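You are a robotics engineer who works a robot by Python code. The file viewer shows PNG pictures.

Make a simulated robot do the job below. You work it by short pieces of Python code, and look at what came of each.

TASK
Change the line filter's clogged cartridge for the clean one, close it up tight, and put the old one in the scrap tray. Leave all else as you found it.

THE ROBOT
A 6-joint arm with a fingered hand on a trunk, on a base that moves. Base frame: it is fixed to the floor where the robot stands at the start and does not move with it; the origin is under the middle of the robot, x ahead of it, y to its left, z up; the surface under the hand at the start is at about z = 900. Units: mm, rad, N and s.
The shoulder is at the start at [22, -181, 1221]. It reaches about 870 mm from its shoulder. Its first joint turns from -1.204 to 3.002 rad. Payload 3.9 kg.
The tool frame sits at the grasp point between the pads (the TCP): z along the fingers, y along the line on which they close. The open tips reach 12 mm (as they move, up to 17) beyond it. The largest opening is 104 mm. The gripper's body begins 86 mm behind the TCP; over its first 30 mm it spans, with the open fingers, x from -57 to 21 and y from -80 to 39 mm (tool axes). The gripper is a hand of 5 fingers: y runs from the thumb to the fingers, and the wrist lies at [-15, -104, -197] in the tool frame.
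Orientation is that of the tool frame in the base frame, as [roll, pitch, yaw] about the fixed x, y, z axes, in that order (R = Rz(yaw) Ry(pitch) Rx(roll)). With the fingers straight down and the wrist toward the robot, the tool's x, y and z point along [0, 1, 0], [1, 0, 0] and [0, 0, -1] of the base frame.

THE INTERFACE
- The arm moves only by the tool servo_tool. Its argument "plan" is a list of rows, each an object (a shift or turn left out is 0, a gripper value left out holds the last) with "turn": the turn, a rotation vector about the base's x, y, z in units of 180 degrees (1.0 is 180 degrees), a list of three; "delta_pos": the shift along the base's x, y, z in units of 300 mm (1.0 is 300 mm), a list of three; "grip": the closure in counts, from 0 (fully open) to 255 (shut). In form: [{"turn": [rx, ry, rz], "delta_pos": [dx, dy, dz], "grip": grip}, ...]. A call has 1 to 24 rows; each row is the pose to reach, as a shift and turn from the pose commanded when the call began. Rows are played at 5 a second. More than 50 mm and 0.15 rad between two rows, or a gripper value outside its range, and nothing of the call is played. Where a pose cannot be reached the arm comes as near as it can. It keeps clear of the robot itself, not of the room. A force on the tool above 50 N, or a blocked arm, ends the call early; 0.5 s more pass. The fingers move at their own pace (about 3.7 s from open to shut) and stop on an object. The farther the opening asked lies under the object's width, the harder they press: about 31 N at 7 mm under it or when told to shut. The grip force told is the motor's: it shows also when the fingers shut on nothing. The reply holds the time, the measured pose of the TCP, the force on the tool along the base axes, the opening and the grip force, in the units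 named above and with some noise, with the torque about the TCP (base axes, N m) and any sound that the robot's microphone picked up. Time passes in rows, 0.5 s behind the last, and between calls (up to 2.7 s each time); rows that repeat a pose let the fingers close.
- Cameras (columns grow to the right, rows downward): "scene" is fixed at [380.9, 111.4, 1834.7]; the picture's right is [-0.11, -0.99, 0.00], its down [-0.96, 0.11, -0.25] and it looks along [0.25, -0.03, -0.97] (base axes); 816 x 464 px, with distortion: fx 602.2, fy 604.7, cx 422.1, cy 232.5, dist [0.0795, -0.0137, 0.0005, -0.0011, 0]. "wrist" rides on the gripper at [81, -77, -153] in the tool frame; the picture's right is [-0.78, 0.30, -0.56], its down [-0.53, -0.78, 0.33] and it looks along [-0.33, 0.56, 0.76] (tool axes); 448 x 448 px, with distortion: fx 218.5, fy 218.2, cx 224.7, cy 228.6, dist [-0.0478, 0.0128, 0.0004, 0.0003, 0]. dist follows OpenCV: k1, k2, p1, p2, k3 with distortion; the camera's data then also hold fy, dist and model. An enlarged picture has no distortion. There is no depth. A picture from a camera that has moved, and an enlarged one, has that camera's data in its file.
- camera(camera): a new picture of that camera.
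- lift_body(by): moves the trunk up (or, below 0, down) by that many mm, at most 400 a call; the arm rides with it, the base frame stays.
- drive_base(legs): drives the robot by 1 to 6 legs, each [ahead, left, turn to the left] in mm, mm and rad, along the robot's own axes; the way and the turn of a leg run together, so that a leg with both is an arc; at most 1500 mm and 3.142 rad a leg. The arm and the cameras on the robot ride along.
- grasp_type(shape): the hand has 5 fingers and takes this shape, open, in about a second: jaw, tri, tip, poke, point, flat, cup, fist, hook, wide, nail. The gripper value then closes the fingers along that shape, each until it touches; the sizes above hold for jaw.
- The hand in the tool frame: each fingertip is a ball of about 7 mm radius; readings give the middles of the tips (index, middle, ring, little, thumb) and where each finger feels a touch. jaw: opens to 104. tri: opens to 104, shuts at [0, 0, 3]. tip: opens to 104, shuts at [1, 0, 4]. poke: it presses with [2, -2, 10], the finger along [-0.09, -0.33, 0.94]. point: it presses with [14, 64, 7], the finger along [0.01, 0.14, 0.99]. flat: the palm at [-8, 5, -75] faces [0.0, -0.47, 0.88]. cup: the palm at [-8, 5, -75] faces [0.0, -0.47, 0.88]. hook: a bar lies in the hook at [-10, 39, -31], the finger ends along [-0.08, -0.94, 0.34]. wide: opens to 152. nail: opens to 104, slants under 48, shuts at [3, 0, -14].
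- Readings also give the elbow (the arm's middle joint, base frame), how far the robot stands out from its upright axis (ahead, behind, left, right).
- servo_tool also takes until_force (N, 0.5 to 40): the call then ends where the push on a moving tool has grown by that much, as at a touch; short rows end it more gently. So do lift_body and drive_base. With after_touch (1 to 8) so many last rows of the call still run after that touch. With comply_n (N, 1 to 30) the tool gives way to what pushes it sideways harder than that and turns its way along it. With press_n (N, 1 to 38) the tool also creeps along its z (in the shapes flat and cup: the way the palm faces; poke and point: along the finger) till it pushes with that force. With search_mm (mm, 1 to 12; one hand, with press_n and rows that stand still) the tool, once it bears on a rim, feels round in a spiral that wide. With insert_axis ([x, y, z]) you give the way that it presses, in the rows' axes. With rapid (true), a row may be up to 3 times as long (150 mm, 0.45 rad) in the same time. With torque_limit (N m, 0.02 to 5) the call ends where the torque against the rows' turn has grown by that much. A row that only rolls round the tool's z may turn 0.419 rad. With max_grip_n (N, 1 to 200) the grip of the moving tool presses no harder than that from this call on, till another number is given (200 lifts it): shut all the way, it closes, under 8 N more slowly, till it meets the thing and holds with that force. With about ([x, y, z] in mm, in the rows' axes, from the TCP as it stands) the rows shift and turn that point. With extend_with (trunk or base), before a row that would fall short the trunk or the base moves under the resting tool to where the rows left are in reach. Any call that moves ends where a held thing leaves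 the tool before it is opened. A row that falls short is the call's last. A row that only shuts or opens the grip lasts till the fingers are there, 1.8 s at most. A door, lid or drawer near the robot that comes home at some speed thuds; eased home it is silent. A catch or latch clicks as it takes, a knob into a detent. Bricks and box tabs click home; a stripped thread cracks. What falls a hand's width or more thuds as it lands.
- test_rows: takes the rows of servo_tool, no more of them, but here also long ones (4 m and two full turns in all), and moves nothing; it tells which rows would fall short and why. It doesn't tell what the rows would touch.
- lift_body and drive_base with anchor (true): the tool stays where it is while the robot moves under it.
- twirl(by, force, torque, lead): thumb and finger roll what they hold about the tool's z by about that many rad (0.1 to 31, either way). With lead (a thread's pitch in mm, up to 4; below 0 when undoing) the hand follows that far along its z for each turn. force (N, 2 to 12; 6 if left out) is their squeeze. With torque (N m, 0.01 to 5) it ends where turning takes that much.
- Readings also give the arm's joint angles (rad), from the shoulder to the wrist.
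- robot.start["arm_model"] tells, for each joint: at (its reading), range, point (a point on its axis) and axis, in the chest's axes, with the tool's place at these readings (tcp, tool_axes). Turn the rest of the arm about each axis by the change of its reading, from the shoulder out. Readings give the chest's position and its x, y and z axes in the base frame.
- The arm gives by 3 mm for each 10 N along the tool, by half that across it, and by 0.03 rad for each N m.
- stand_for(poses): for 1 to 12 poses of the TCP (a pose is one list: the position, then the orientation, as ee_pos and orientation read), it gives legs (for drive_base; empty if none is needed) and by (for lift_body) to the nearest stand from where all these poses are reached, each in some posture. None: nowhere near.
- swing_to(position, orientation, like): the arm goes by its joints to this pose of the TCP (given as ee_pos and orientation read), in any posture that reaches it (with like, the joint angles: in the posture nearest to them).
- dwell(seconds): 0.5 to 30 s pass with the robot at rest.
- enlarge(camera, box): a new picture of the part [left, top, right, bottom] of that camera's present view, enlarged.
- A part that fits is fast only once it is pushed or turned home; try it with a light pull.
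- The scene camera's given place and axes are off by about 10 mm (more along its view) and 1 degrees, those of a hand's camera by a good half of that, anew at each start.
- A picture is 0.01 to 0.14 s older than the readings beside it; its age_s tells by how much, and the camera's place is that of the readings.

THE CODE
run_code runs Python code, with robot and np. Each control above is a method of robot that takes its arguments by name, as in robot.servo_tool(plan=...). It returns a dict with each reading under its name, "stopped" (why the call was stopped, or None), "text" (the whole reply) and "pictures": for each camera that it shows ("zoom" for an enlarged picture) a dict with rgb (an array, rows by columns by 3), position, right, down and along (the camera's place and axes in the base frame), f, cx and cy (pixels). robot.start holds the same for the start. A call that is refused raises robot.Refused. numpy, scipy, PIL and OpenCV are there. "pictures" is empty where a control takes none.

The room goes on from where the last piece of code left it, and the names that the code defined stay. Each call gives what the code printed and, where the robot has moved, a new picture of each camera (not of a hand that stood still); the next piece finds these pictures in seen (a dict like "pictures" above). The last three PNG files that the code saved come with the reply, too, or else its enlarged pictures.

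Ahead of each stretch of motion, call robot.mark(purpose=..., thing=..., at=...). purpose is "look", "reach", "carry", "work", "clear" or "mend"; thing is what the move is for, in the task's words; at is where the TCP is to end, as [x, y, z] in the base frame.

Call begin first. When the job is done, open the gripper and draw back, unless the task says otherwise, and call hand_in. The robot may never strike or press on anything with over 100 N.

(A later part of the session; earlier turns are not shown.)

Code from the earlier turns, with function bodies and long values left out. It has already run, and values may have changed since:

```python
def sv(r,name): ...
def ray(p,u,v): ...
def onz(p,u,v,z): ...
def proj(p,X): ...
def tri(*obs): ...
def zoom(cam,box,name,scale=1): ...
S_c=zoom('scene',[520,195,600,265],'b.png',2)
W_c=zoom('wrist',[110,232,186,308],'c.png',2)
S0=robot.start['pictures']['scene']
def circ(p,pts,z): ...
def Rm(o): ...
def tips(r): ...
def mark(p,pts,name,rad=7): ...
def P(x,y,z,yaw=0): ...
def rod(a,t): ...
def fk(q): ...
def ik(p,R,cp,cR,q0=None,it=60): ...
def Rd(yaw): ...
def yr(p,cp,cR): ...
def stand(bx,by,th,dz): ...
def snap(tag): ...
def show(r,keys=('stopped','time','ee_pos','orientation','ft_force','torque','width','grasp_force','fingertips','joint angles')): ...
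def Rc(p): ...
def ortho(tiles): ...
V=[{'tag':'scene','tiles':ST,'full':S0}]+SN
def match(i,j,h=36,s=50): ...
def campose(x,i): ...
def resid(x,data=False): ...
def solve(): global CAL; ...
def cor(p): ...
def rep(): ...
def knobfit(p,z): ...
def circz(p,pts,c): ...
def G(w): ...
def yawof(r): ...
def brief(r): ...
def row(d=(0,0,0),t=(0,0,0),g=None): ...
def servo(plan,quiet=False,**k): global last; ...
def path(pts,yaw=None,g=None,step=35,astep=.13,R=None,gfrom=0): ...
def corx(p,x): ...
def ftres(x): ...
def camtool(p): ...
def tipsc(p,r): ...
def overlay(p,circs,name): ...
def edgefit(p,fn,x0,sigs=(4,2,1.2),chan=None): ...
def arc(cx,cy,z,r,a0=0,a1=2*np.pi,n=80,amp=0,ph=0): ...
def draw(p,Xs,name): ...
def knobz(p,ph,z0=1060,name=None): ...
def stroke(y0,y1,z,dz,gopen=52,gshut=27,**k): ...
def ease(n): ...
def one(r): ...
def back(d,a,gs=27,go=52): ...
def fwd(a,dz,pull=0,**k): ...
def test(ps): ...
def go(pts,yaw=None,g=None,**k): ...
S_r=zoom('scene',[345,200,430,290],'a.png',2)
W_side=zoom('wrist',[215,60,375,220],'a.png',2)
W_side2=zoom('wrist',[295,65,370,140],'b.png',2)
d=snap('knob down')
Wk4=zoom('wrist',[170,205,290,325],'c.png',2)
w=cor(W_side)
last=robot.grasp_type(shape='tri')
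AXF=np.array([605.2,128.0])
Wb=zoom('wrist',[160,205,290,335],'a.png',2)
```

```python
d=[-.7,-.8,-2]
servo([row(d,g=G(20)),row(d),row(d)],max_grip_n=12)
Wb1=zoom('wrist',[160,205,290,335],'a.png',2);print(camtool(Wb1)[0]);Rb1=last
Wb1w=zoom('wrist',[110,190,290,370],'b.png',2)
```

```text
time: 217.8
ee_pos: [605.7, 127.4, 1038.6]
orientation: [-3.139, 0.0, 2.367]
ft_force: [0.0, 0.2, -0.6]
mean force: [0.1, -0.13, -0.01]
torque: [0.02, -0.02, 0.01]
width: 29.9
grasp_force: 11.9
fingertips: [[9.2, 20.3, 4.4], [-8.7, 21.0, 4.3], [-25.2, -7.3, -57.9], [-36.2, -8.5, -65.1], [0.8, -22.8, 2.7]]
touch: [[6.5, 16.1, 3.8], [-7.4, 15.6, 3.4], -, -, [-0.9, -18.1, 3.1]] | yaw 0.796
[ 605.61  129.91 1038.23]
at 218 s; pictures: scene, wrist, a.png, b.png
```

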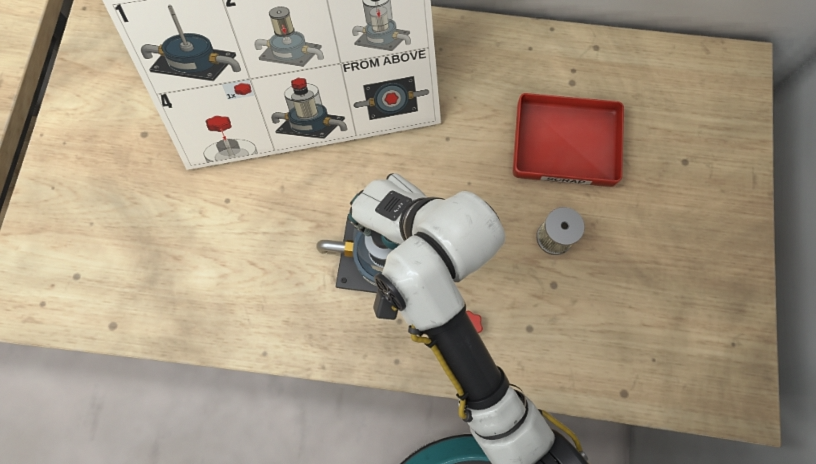

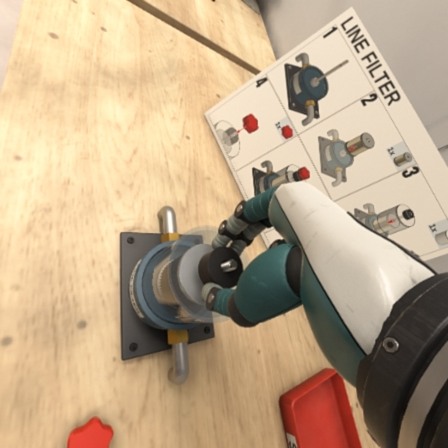

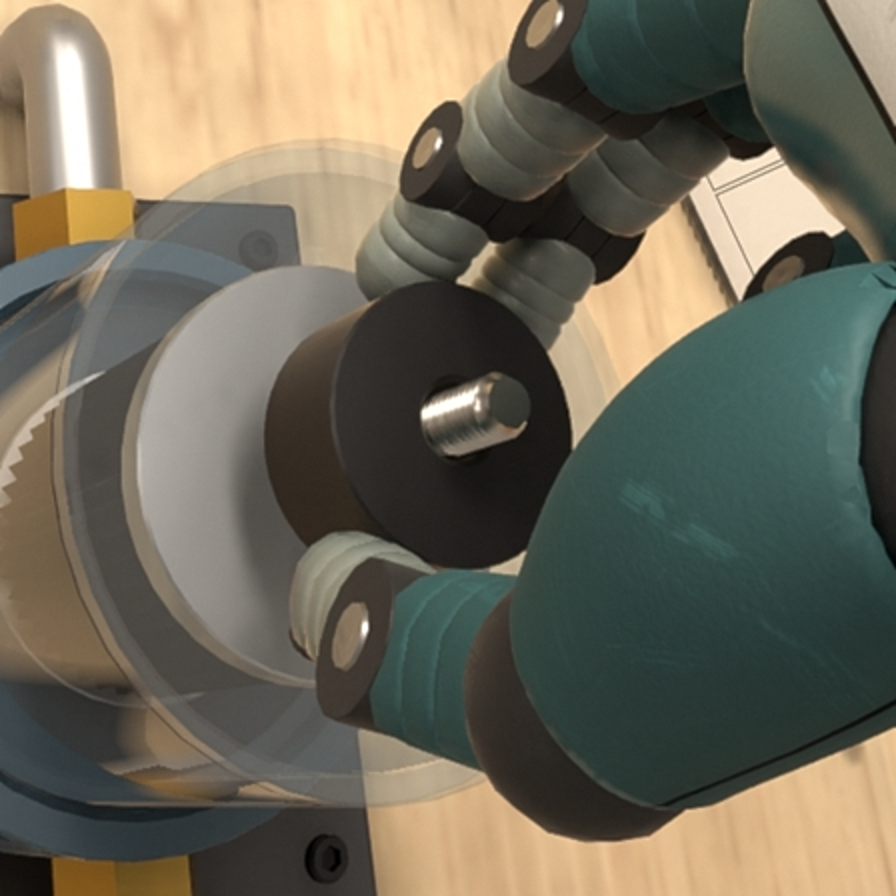

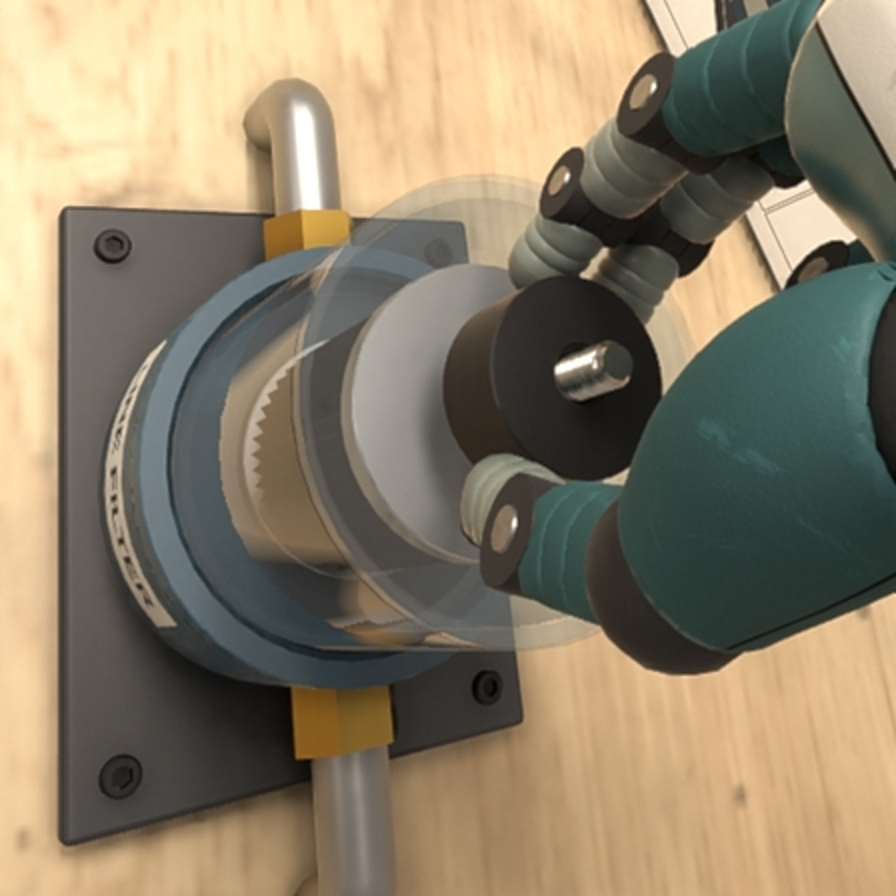

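```python
robot.mark(purpose='carry',thing="line filter's bowl",at=[500,-80,998])
servo([row([0,0,z]) for z in (2,5,9,14,19,24,29,34,39)],until_force=12)
Wb2=zoom('wrist',[160,205,290,335],'a.png',2);print(camtool(Wb2)[0])
if not last['stopped'] and last['grasp_force']>4:
    servo([row([0,0,z]) for z in ease(7)*100])
    Wb3=zoom('wrist',[110,190,290,370],'b.png',2);print(camtool(Wb3)[0])
```

```text
time: 220.1
ee_pos: [604.8, 127.9, 1080.0]
orientation: [-3.14, 0.001, 2.367]
ft_force: [0.6, -0.1, -0.4]
torque: [0.01, 0.0, 0.01]
width: 28.7
grasp_force: 11.9
fingertips: [[9.2, 20.3, 4.4], [-8.7, 21.0, 4.3], [-25.1, -4.7, -65.3], [-37.0, -5.8, -71.0], [0.8, -22.8, 2.7]]
touch: [[8.3, 14.7, 3.9], [-7.7, 15.9, 4.7], -, -, [-2.4, -18.0, 3.1]] | yaw 0.796
[ 604.56  128.96 1080.21]
time: 221.8
ee_pos: [605.5, 127.6, 1178.2]
orientation: [-3.139, 0.0, 2.367]
ft_force: [0.0, 0.1, -2.1]
torque: [0.01, 0.0, 0.02]
width: 28.7
grasp_force: 11.7
fingertips: [[9.2, 20.3, 4.4], [-8.7, 21.0, 4.3], [-25.1, -4.7, -65.3], [-37.0, -5.8, -71.0], [0.8, -22.8, 2.7]]
touch: [[7.9, 15.2, 4.1], [-8.5, 16.1, 3.6], -, -, [-2.5, -17.7, 4.0]] | yaw 0.796
[ 605.07  129.27 1178.35]
at 222 s; pictures: scene, wrist, a.png, b.png
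```

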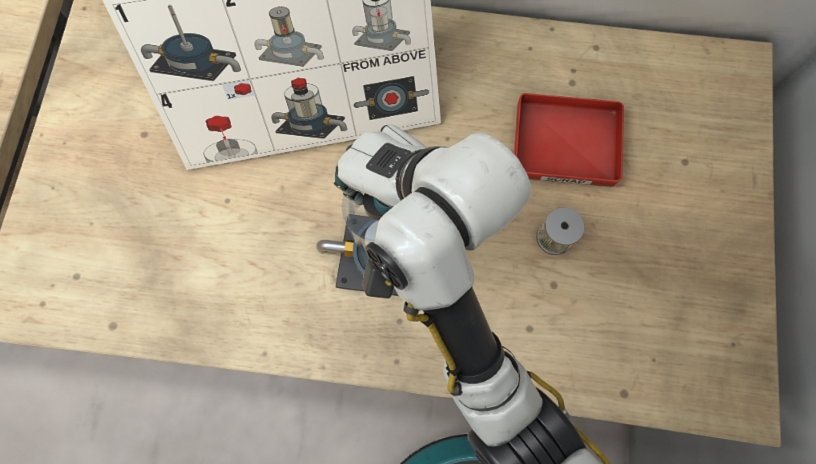

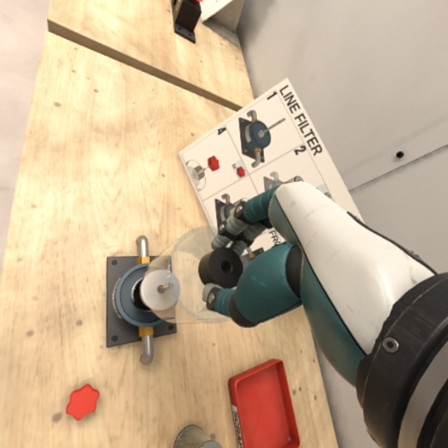

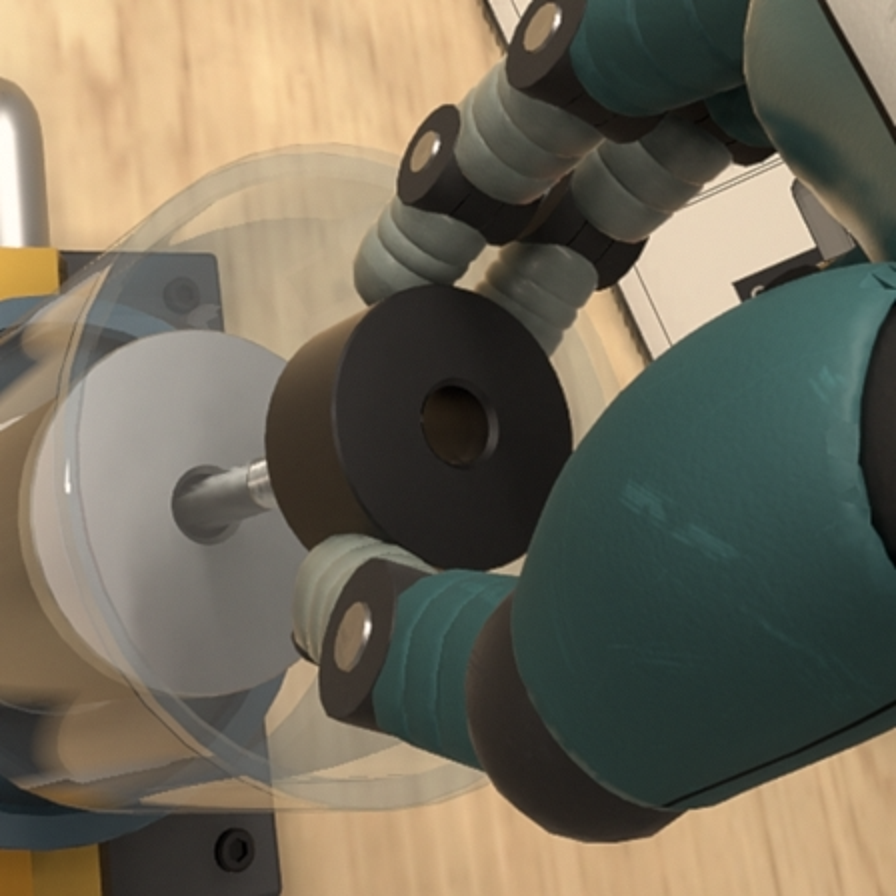

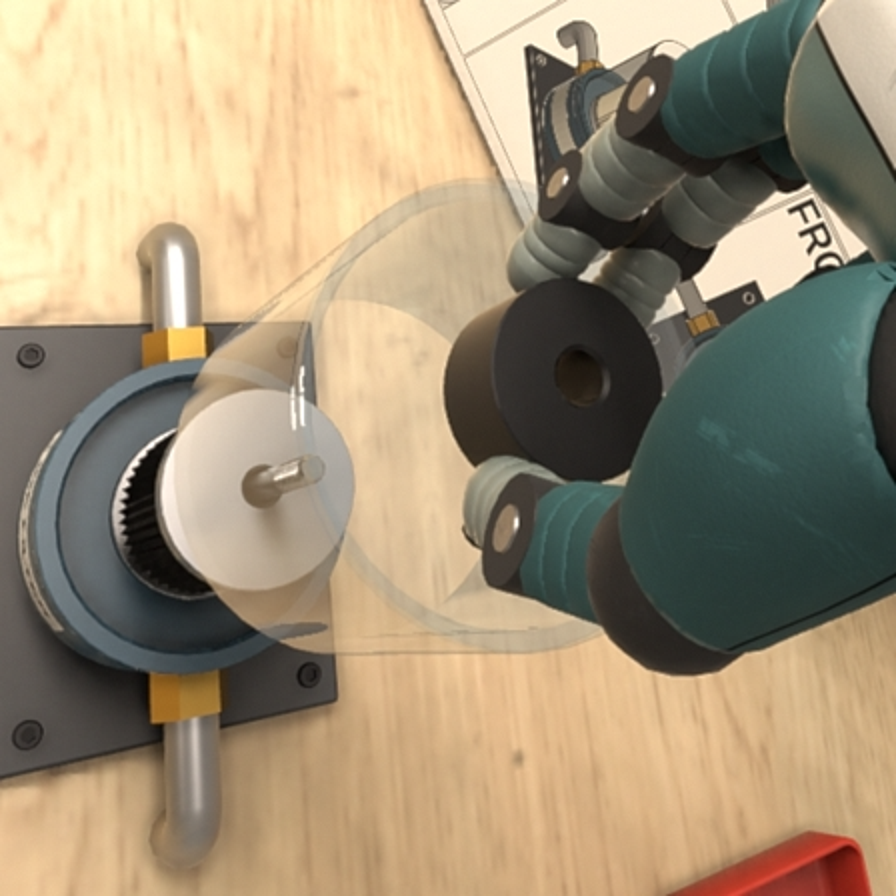

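```python
rim=circz(cor(Wb3),[(178,440),(200,365),(350,300),(205,580),(260,635),(440,335)],AXF);print(rim)
assert rim[0][0]>1066
hb=1178.3-rim[0][0];print('tcp above rim',hb)
go([[600,60,1178],[570,-5,1140],[520,-65,1070],[500,-80,900+hb+35],[500,-80,900+hb+12]],.8,step=30)
servo([row([0,0,-z]) for z in (4,7,9,11,13,15,17,19,21)],until_force=3)
Wb4=zoom('wrist',[110,190,290,370],'b.png',2);print(camtool(Wb4)[0])
S_o=zoom('scene',[345,200,430,290],'a.png',2)
```

```text
(array([1077.95,   42.59]), np.float64(1.3293281774479624))
tcp above rim 100.3497070721121
time: 225.8
ee_pos: [500.9, -79.8, 1012.2]
orientation: [3.141, 0.0, 2.375]
ft_force: [-0.3, -0.1, -2.1]
torque: [0.0, 0.02, 0.03]
width: 28.3
grasp_force: 12.5
fingertips: [[8.3, 19.8, 4.3], [-8.7, 21.0, 4.3], [-25.1, -4.7, -65.3], [-37.0, -5.8, -71.0], [0.8, -22.8, 2.7]]
touch: [[7.3, 15.5, 3.7], [-7.9, 15.9, 3.5], -, -, [-1.3, -18.1, 3.2]] | yaw 0.804
time: 228.3
ee_pos: [500.9, -80.1, 995.9]
orientation: [3.141, 0.0, 2.375]
ft_force: [0.2, -1.7, 0.4]
torque: [0.03, -0.01, 0.02]
width: 28.0
grasp_force: 12.2
fingertips: [[7.7, 18.6, 4.5], [-9.3, 20.2, 3.6], [-25.1, -4.7, -65.3], [-37.0, -5.8, -71.0], [0.6, -23.4, 2.9]]
touch: [[7.2, 14.7, 3.7], [-8.1, 15.7, 3.7], -, -, [-1.3, -18.0, 2.9]]
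stopped in row 9: the force on the tool changed by as much as was asked; the commanded pose now lies on the row's line, as far along as the tool got | yaw 0.804
[500.88 -79.49 994.54]
at 228 s; pictures: scene, wrist, b.png, a.png
```

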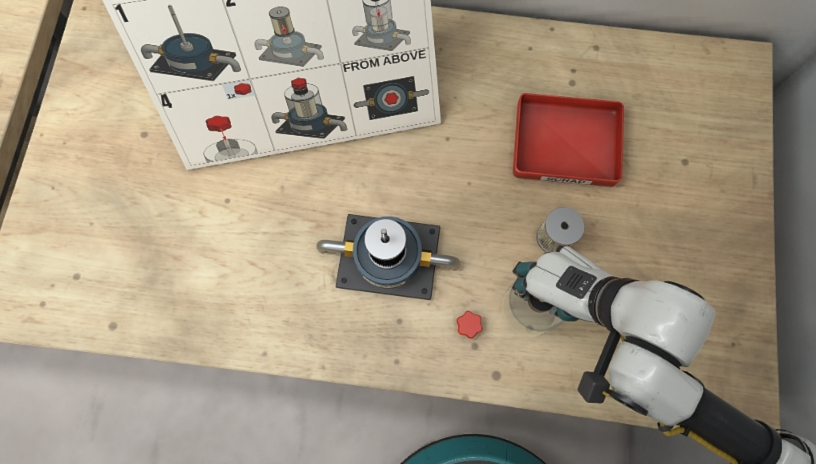

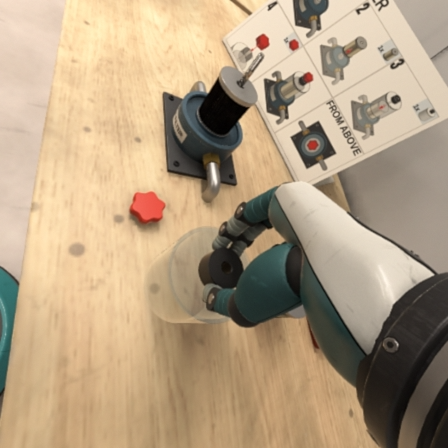

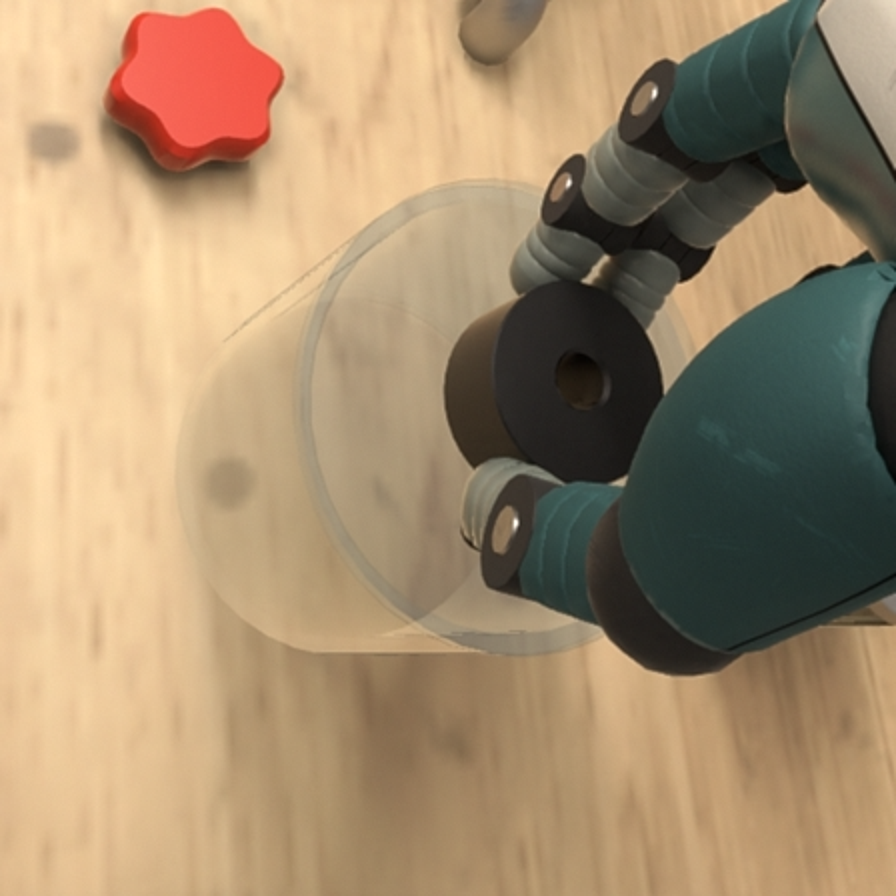

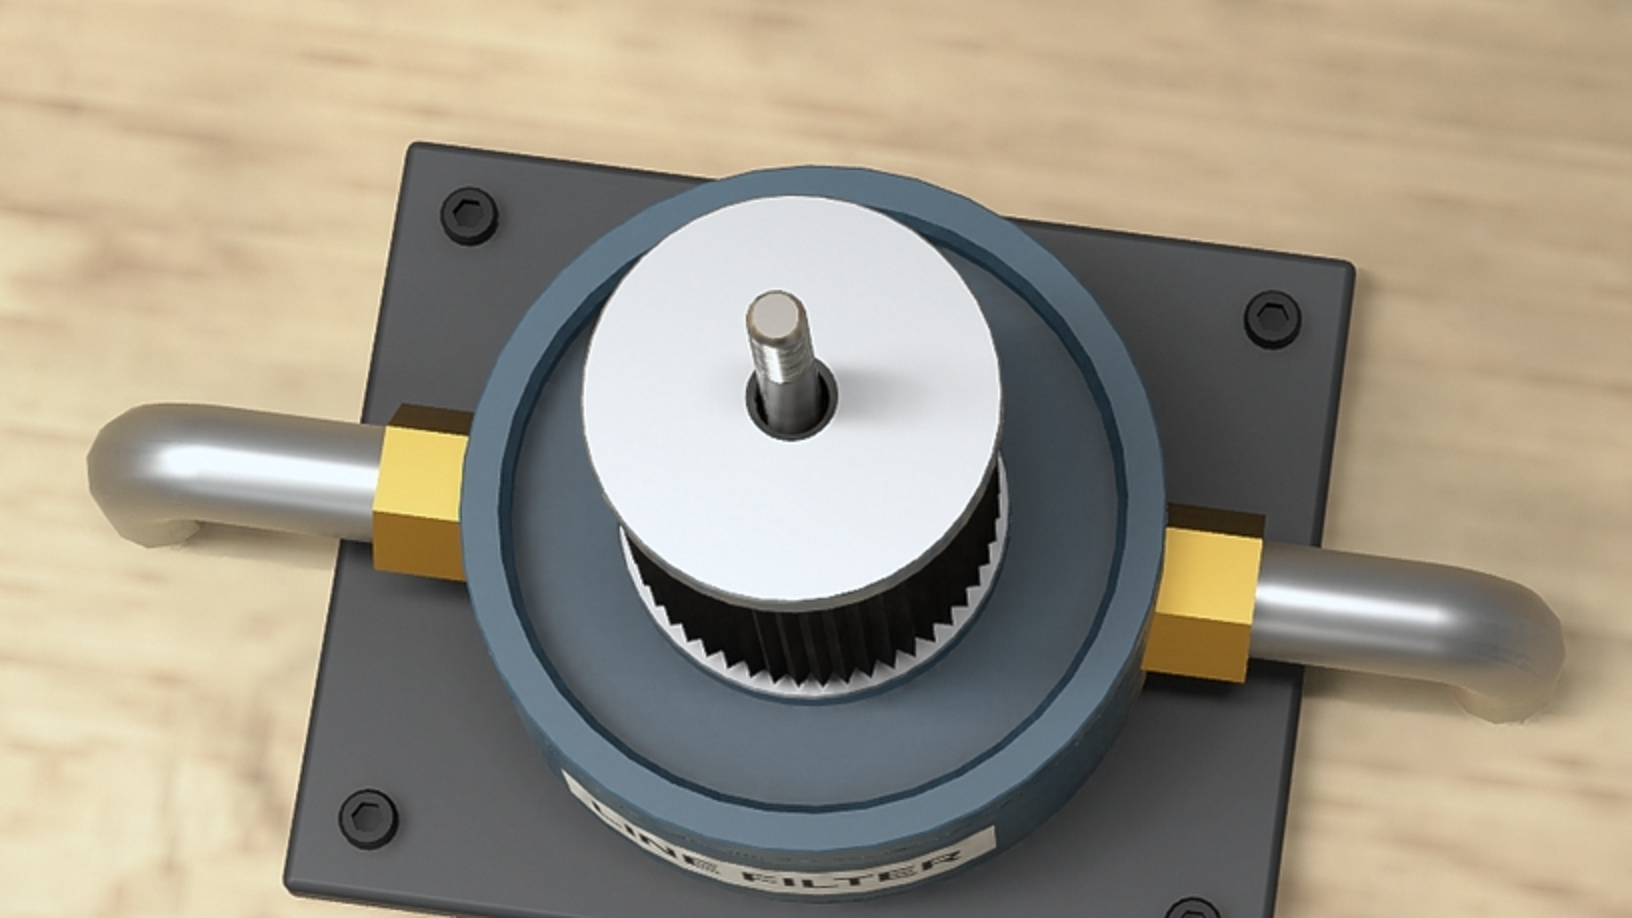

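```python
BW=np.array([500.9,-79.9,995.3])
W_o=zoom('wrist',[160,40,290,170],'c.png',2)
robot.mark(purpose='clear',thing="line filter's bowl",at=[505,-75,1035])
servo([row(g=G(58)),row([0,0,10]),row([2,2,32])],quiet=True)
robot.mark(purpose='reach',thing="clogged cartridge",at=[*AXF,1004])
go([[535,-30,1075],[585,70,1095],[603,120,1088],[*AXF,1065],[*AXF,1008]],.8,G(78),step=30)
Wc=zoom('wrist',[130,190,300,360],'a.png',2);print(camtool(Wc)[0])
overlay(Wc,[(*AXF,1057,3),(*AXF,1014.5,29)],'a.png')
```

```text
time: 234.5
ee_pos: [605.7, 129.3, 1009.3]
orientation: [-3.141, 0.0, 2.375]
ft_force: [0.6, -0.5, -0.5]
torque: [0.02, 0.02, -0.03]
width: 79.2
grasp_force: 0.1
fingertips: [[8.3, 45.9, 3.9], [-9.4, 46.6, 3.1], [-24.6, -7.5, -55.0], [-36.5, -9.0, -61.9], [0.4, -46.1, 3.3]] | yaw 0.804
[ 604.63  129.69 1008.01]
at 235 s; pictures: scene, wrist, c.png, a.png
```

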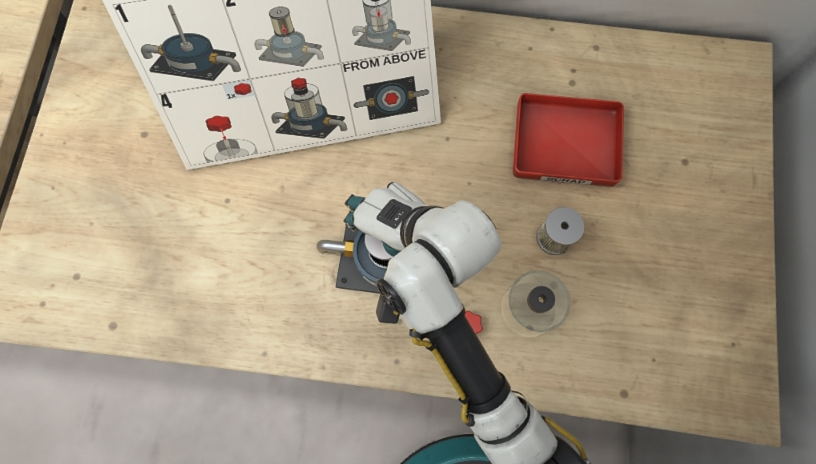

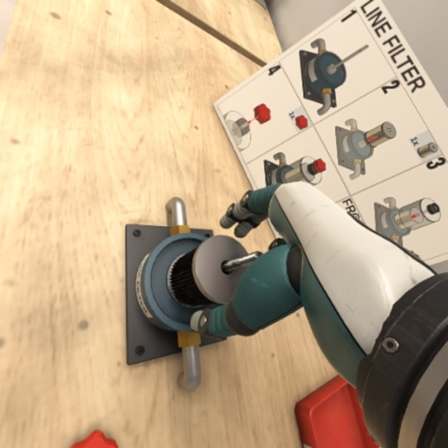

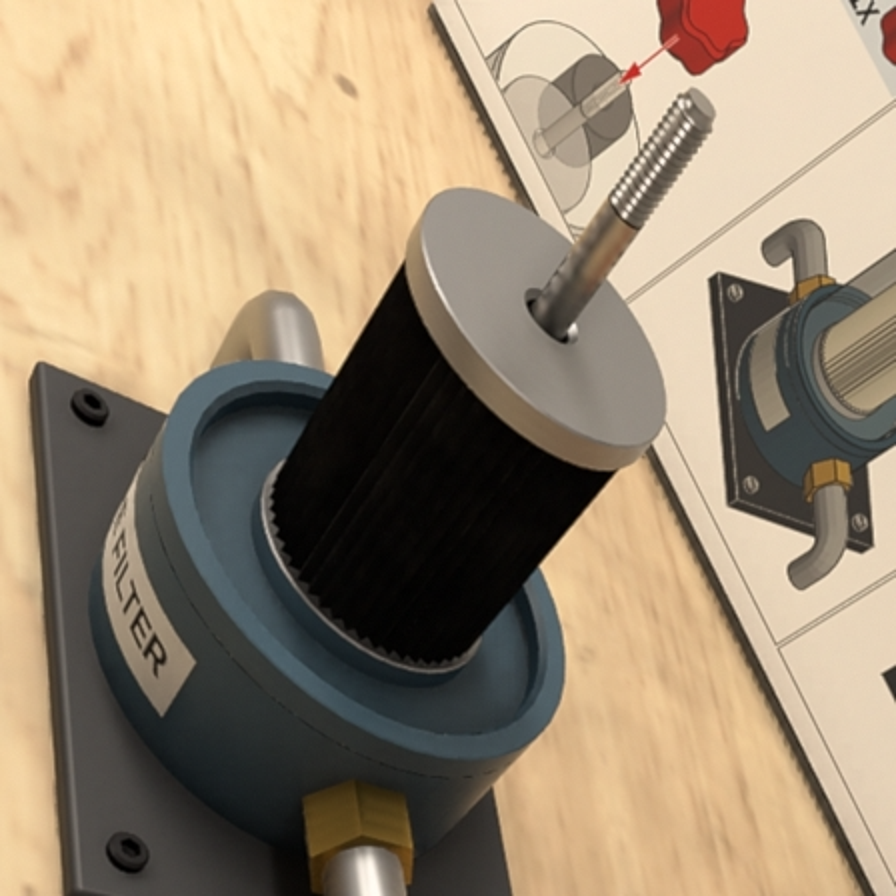

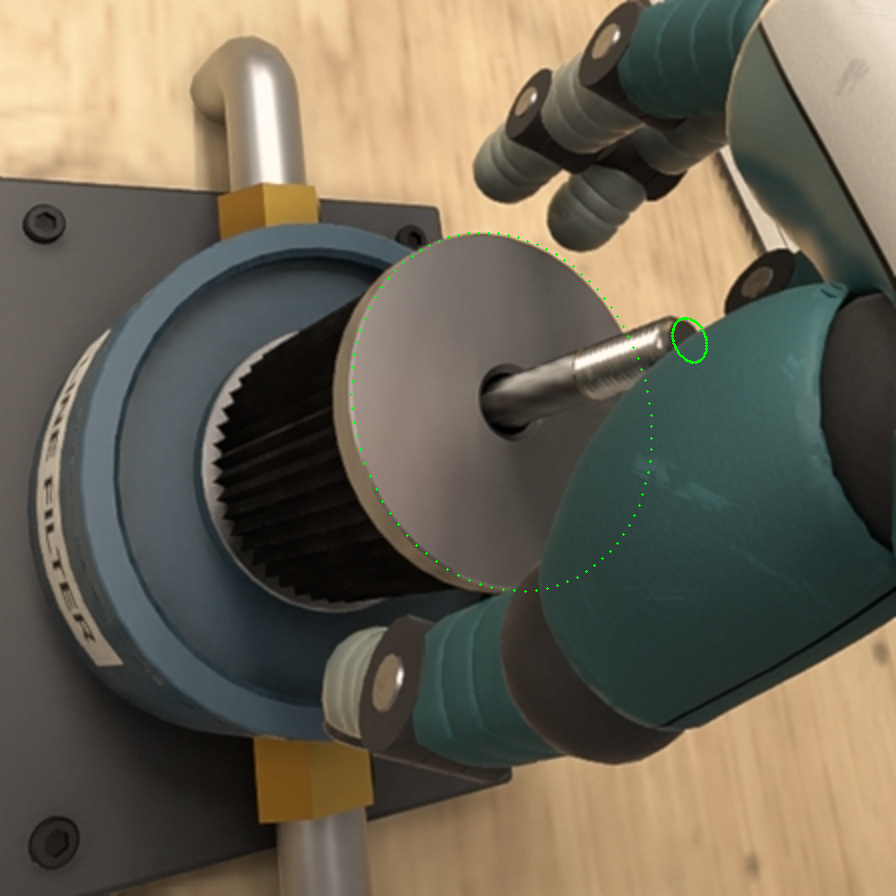

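```python
d=[-.2,-1,-4]
servo([row(d,g=G(40)),row(d),row(d)],max_grip_n=18)
Wc1=zoom('wrist',[130,190,300,360],'a.png',2);print(camtool(Wc1)[0]);Rc1=last
robot.mark(purpose='carry',thing="clogged cartridge",at=[760,-180,963])
servo([row([0,0,z]) for z in (2,5,8,12,16,21,26)],until_force=20)
Wc2=zoom('wrist',[130,190,300,360],'b.png',2);print(camtool(Wc2)[0])
```

```text
time: 235.6
ee_pos: [605.5, 127.8, 1003.7]
orientation: [-3.141, 0.0, 2.375]
ft_force: [0.6, -0.6, -0.9]
mean force: [0.17, 0.25, -0.09]
torque: [-0.02, -0.02, -0.01]
width: 48.0
grasp_force: 18.2
fingertips: [[8.4, 30.1, 3.8], [-9.0, 30.3, 3.6], [-24.8, -7.1, -58.4], [-36.0, -7.4, -64.0], [1.0, -32.9, 2.5]]
touch: [[8.2, 25.1, 4.4], [-6.9, 25.9, 3.4], -, -, [-1.3, -27.9, 2.9]] | yaw 0.804
[ 604.5   128.61 1002.61]
time: 237.4
ee_pos: [606.3, 127.2, 1030.7]
orientation: [3.141, 0.0, 2.375]
ft_force: [0.5, 0.7, -0.5]
torque: [-0.03, -0.01, 0.01]
width: 44.6
grasp_force: 18.2
fingertips: [[10.8, 29.2, 4.4], [-8.7, 30.2, 3.8], [-24.4, -5.7, -66.8], [-37.0, -5.2, -71.3], [-0.3, -31.5, 2.9]]
touch: [[7.3, 24.5, 3.5], [-7.7, 26.5, 4.0], -, -, [-0.6, -28.1, 3.8]] | yaw 0.804
[ 604.91  127.79 1030.34]
at 237 s; pictures: scene, wrist, a.png, b.png
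```

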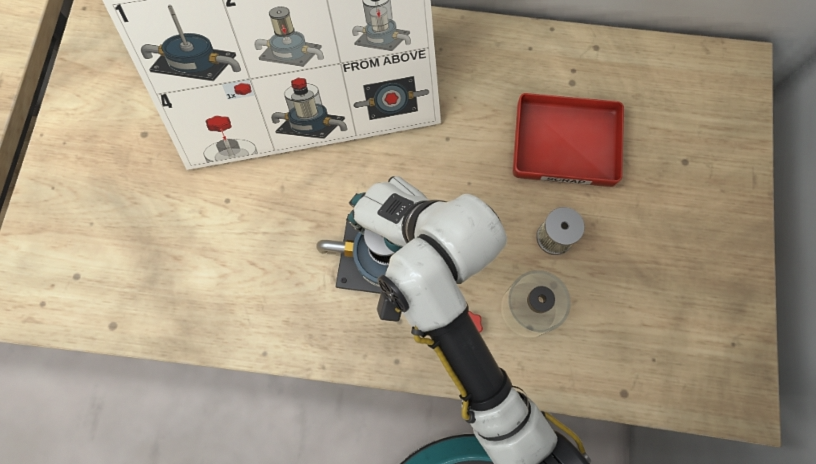

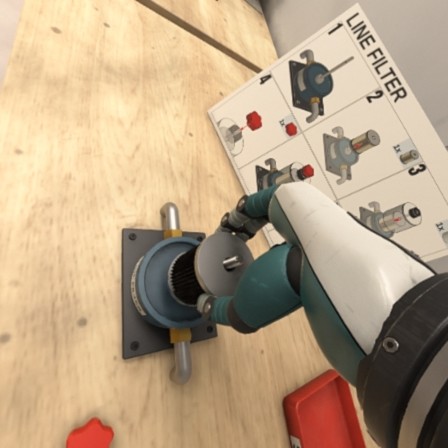

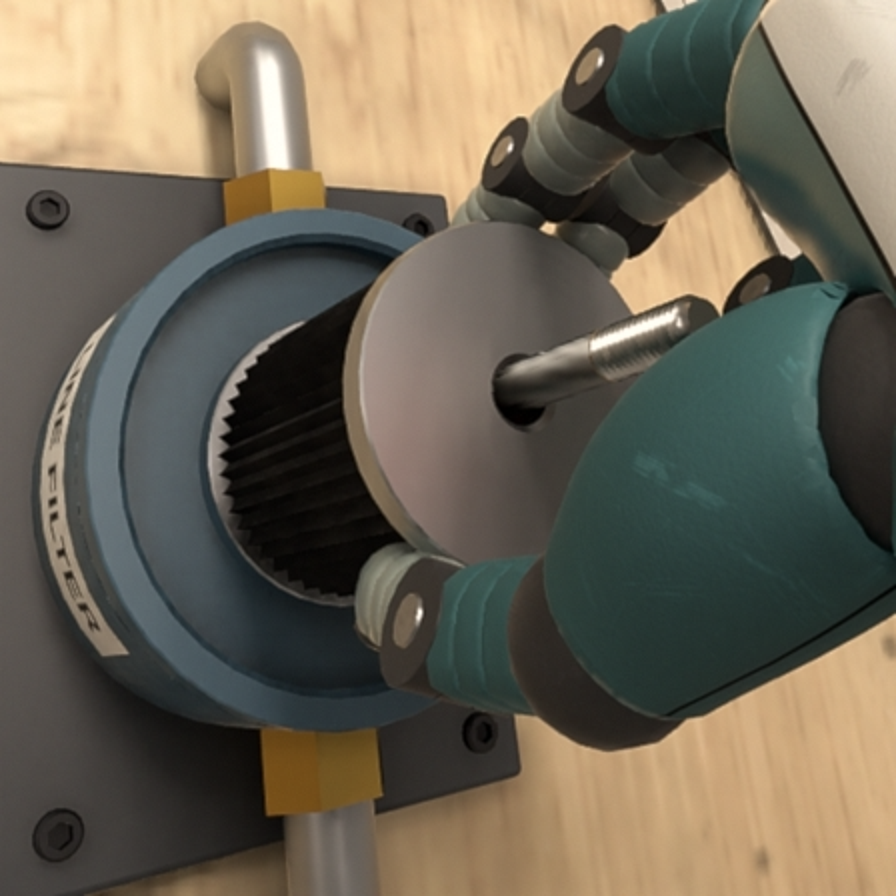

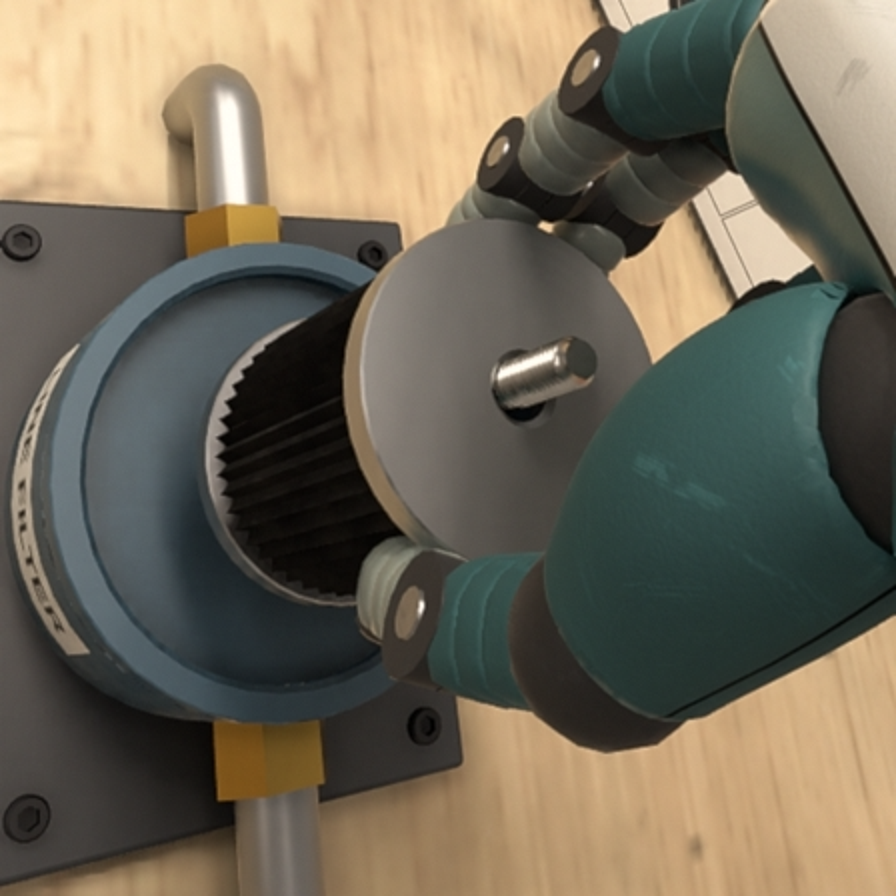

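```python
tc=np.array([onz(cor(S0),*uv,926) for uv in [(520,94),(624,101),(621,183),(514,175)]]);print(tc,tc.mean(0))
TR=tc.mean(0)[:2]+[-6,6]
servo([row([-.3,0,z]) for z in (6,14,24,36,52,70,88,100,106)])
Wc3=zoom('wrist',[130,190,300,360],'a.png',2);print(camtool(Wc3)[0])
assert last['ee_pos'][2]>1130 and last['grasp_force']>8
go([[635,50,1137],[715,-100,1085],[*TR,1020],[*TR,976]],.2,step=32)
zoom('wrist',[110,170,320,380],'b.png',2);S_e=zoom('scene',[345,200,430,290],'c.png',2)
```

```text
[[ 850.76 -114.24  926.  ]
 [ 819.63 -281.7   926.  ]
 [ 680.23 -250.65  926.  ]
 [ 711.47  -84.22  926.  ]] [ 765.52 -182.7   926.  ]
time: 239.6
ee_pos: [606.3, 126.1, 1135.8]
orientation: [3.141, 0.0, 2.375]
ft_force: [-0.7, 0.7, -0.8]
torque: [0.01, 0.0, 0.02]
width: 44.3
grasp_force: 17.9
fingertips: [[10.8, 29.2, 4.4], [-8.7, 30.2, 3.8], [-24.4, -5.7, -66.8], [-37.0, -5.2, -71.3], [-0.3, -31.5, 2.9]]
touch: [[8.7, 24.6, 4.2], [-8.2, 26.2, 4.1], -, -, [-1.0, -27.9, 3.2]] | yaw 0.804
[ 605.84  126.54 1136.34]
time: 243.6
ee_pos: [759.0, -177.8, 975.3]
orientation: [-3.139, 0.005, 1.769]
ft_force: [0.0, 0.6, 0.0]
torque: [0.0, 0.0, 0.0]
width: 44.3
grasp_force: 17.7
fingertips: [[10.8, 29.2, 4.4], [-8.7, 30.2, 3.8], [-24.4, -5.7, -66.8], [-37.0, -5.2, -71.3], [-0.3, -31.5, 2.9]]
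touch: [[8.1, 23.8, 4.3], [-7.9, 26.2, 3.8], -, -, [-1.0, -27.4, 3.8]] | yaw 0.198
at 244 s; pictures: scene, wrist, a.png, b.png, c.png
```

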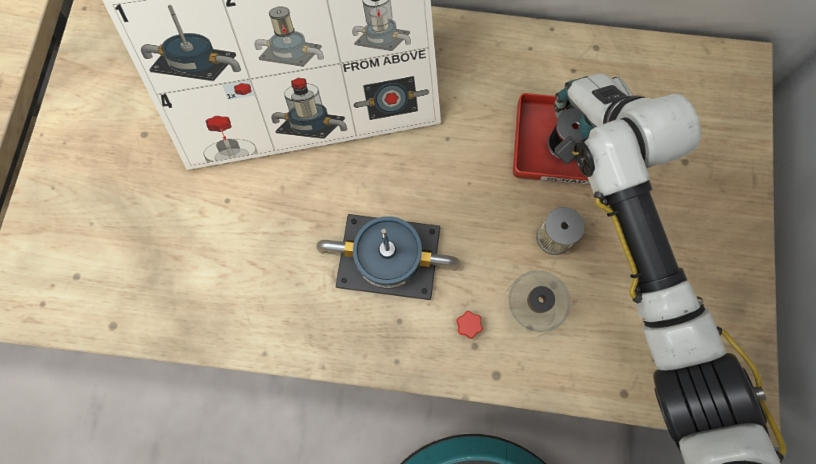

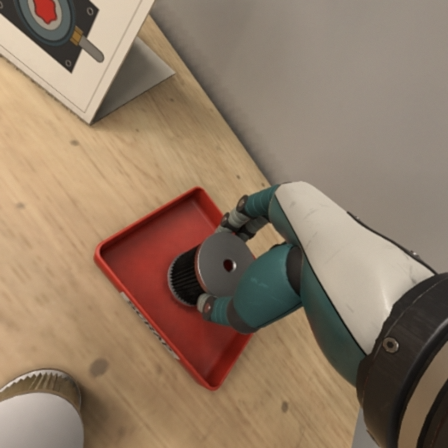

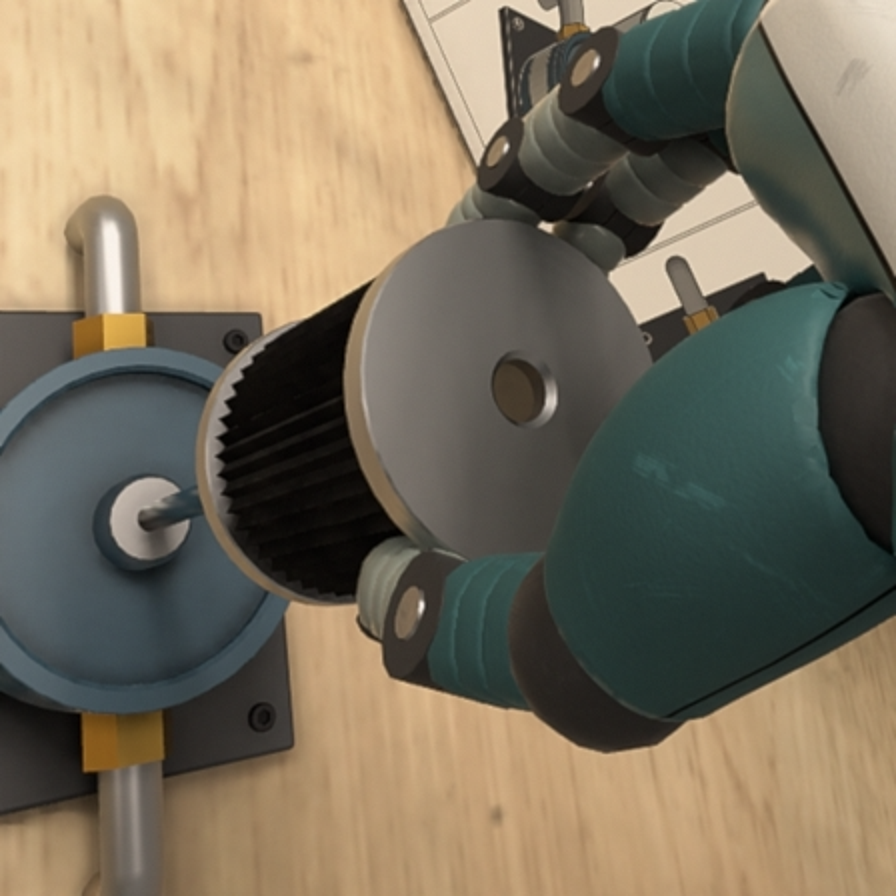

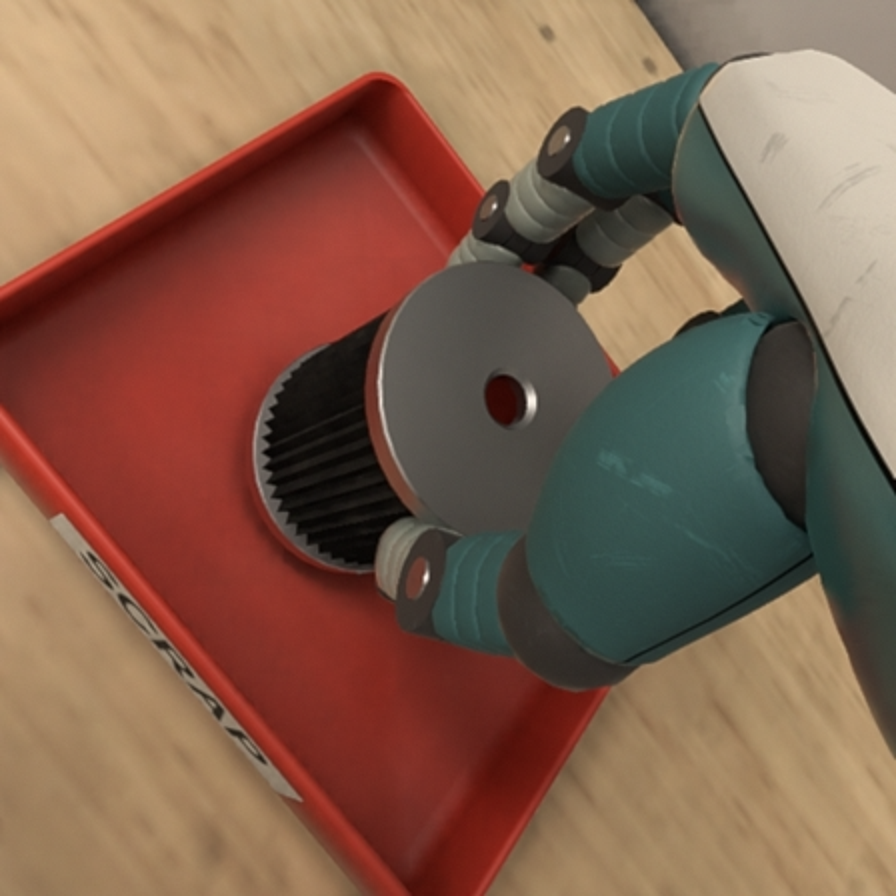

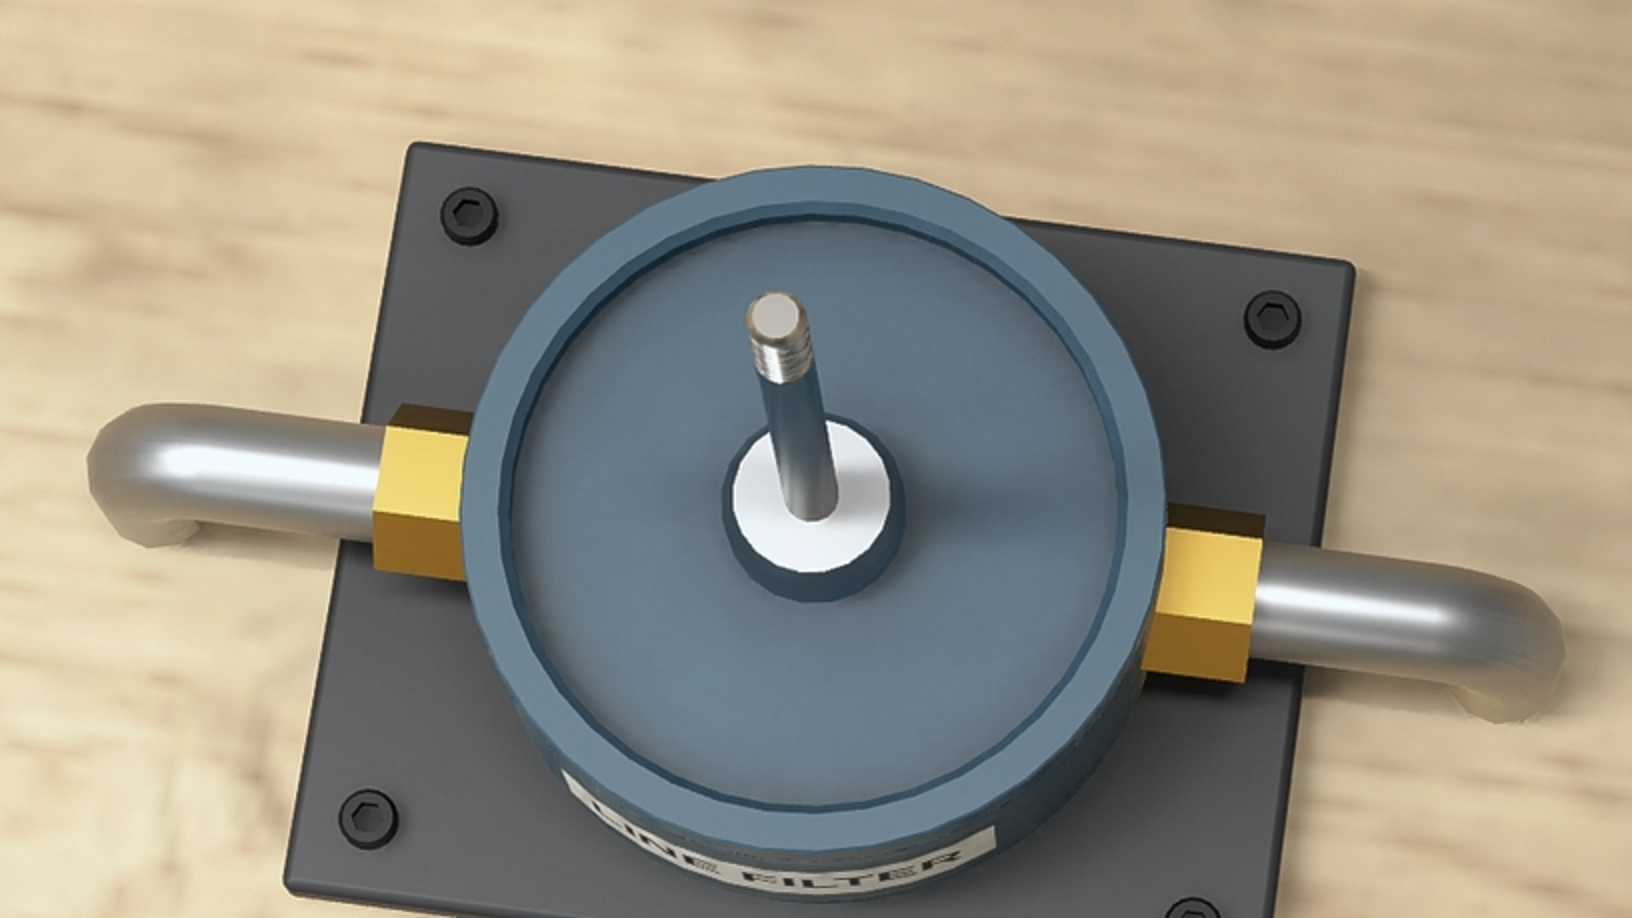

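```python
CC=tri((cor(S_c),882,400),(cor(W_c),510,407))[0];print(CC)
servo([row([0,0,-z]) for z in (4,7,9,11,13,15,17,19,21)],until_force=3)
assert last['stopped']
robot.mark(purpose='clear',thing="clogged cartridge",at=[*TR,1010])
servo([row(g=G(78)),row([0,0,12]),row([-2,0,38])],quiet=True)
robot.mark(purpose='reach',thing="clean cartridge",at=[*CC[:2],960])
go([[725,-168,1020],[640,-148,1020],[*CC[:2],1000],[*CC[:2],965]],.5,G(78),step=28)
Wn=zoom('wrist',[130,190,300,360],'a.png',2);print(camtool(Wn)[0])
overlay(Wn,[(*CC[:2],970,29)],'a.png')
```

```text
[ 611.41 -140.63  963.46]
time: 245.6
ee_pos: [757.8, -175.2, 964.0]
orientation: [3.141, 0.006, 1.769]
ft_force: [0.1, 0.6, 1.6]
torque: [0.02, -0.02, 0.01]
width: 44.3
grasp_force: 17.8
fingertips: [[9.2, 29.1, 3.1], [-7.7, 30.2, 4.3], [-25.1, -3.2, -64.9], [-37.0, -5.2, -71.3], [1.1, -33.3, 2.6]]
touch: [[7.1, 24.9, 3.7], [-7.3, 25.7, 4.3], -, -, [0.0, -28.4, 2.5]]
stopped in row 8: the force on the tool changed by as much as was asked; the commanded pose now lies on the row's line, as far along as the tool got | yaw 0.198
time: 249.9
ee_pos: [611.0, -139.2, 964.0]
orientation: [3.141, -0.004, 2.067]
ft_force: [-1.1, -0.5, 0.6]
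torque: [-0.02, -0.03, -0.02]
width: 80.8
grasp_force: 0.1
fingertips: [[8.4, 46.0, 3.9], [-8.1, 46.2, 3.4], [-25.0, -7.2, -55.2], [-36.1, -8.4, -62.2], [0.4, -47.2, 3.1]] | yaw 0.496
[ 611.13 -137.25  963.83]
at 250 s; pictures: scene, wrist, a.png
```

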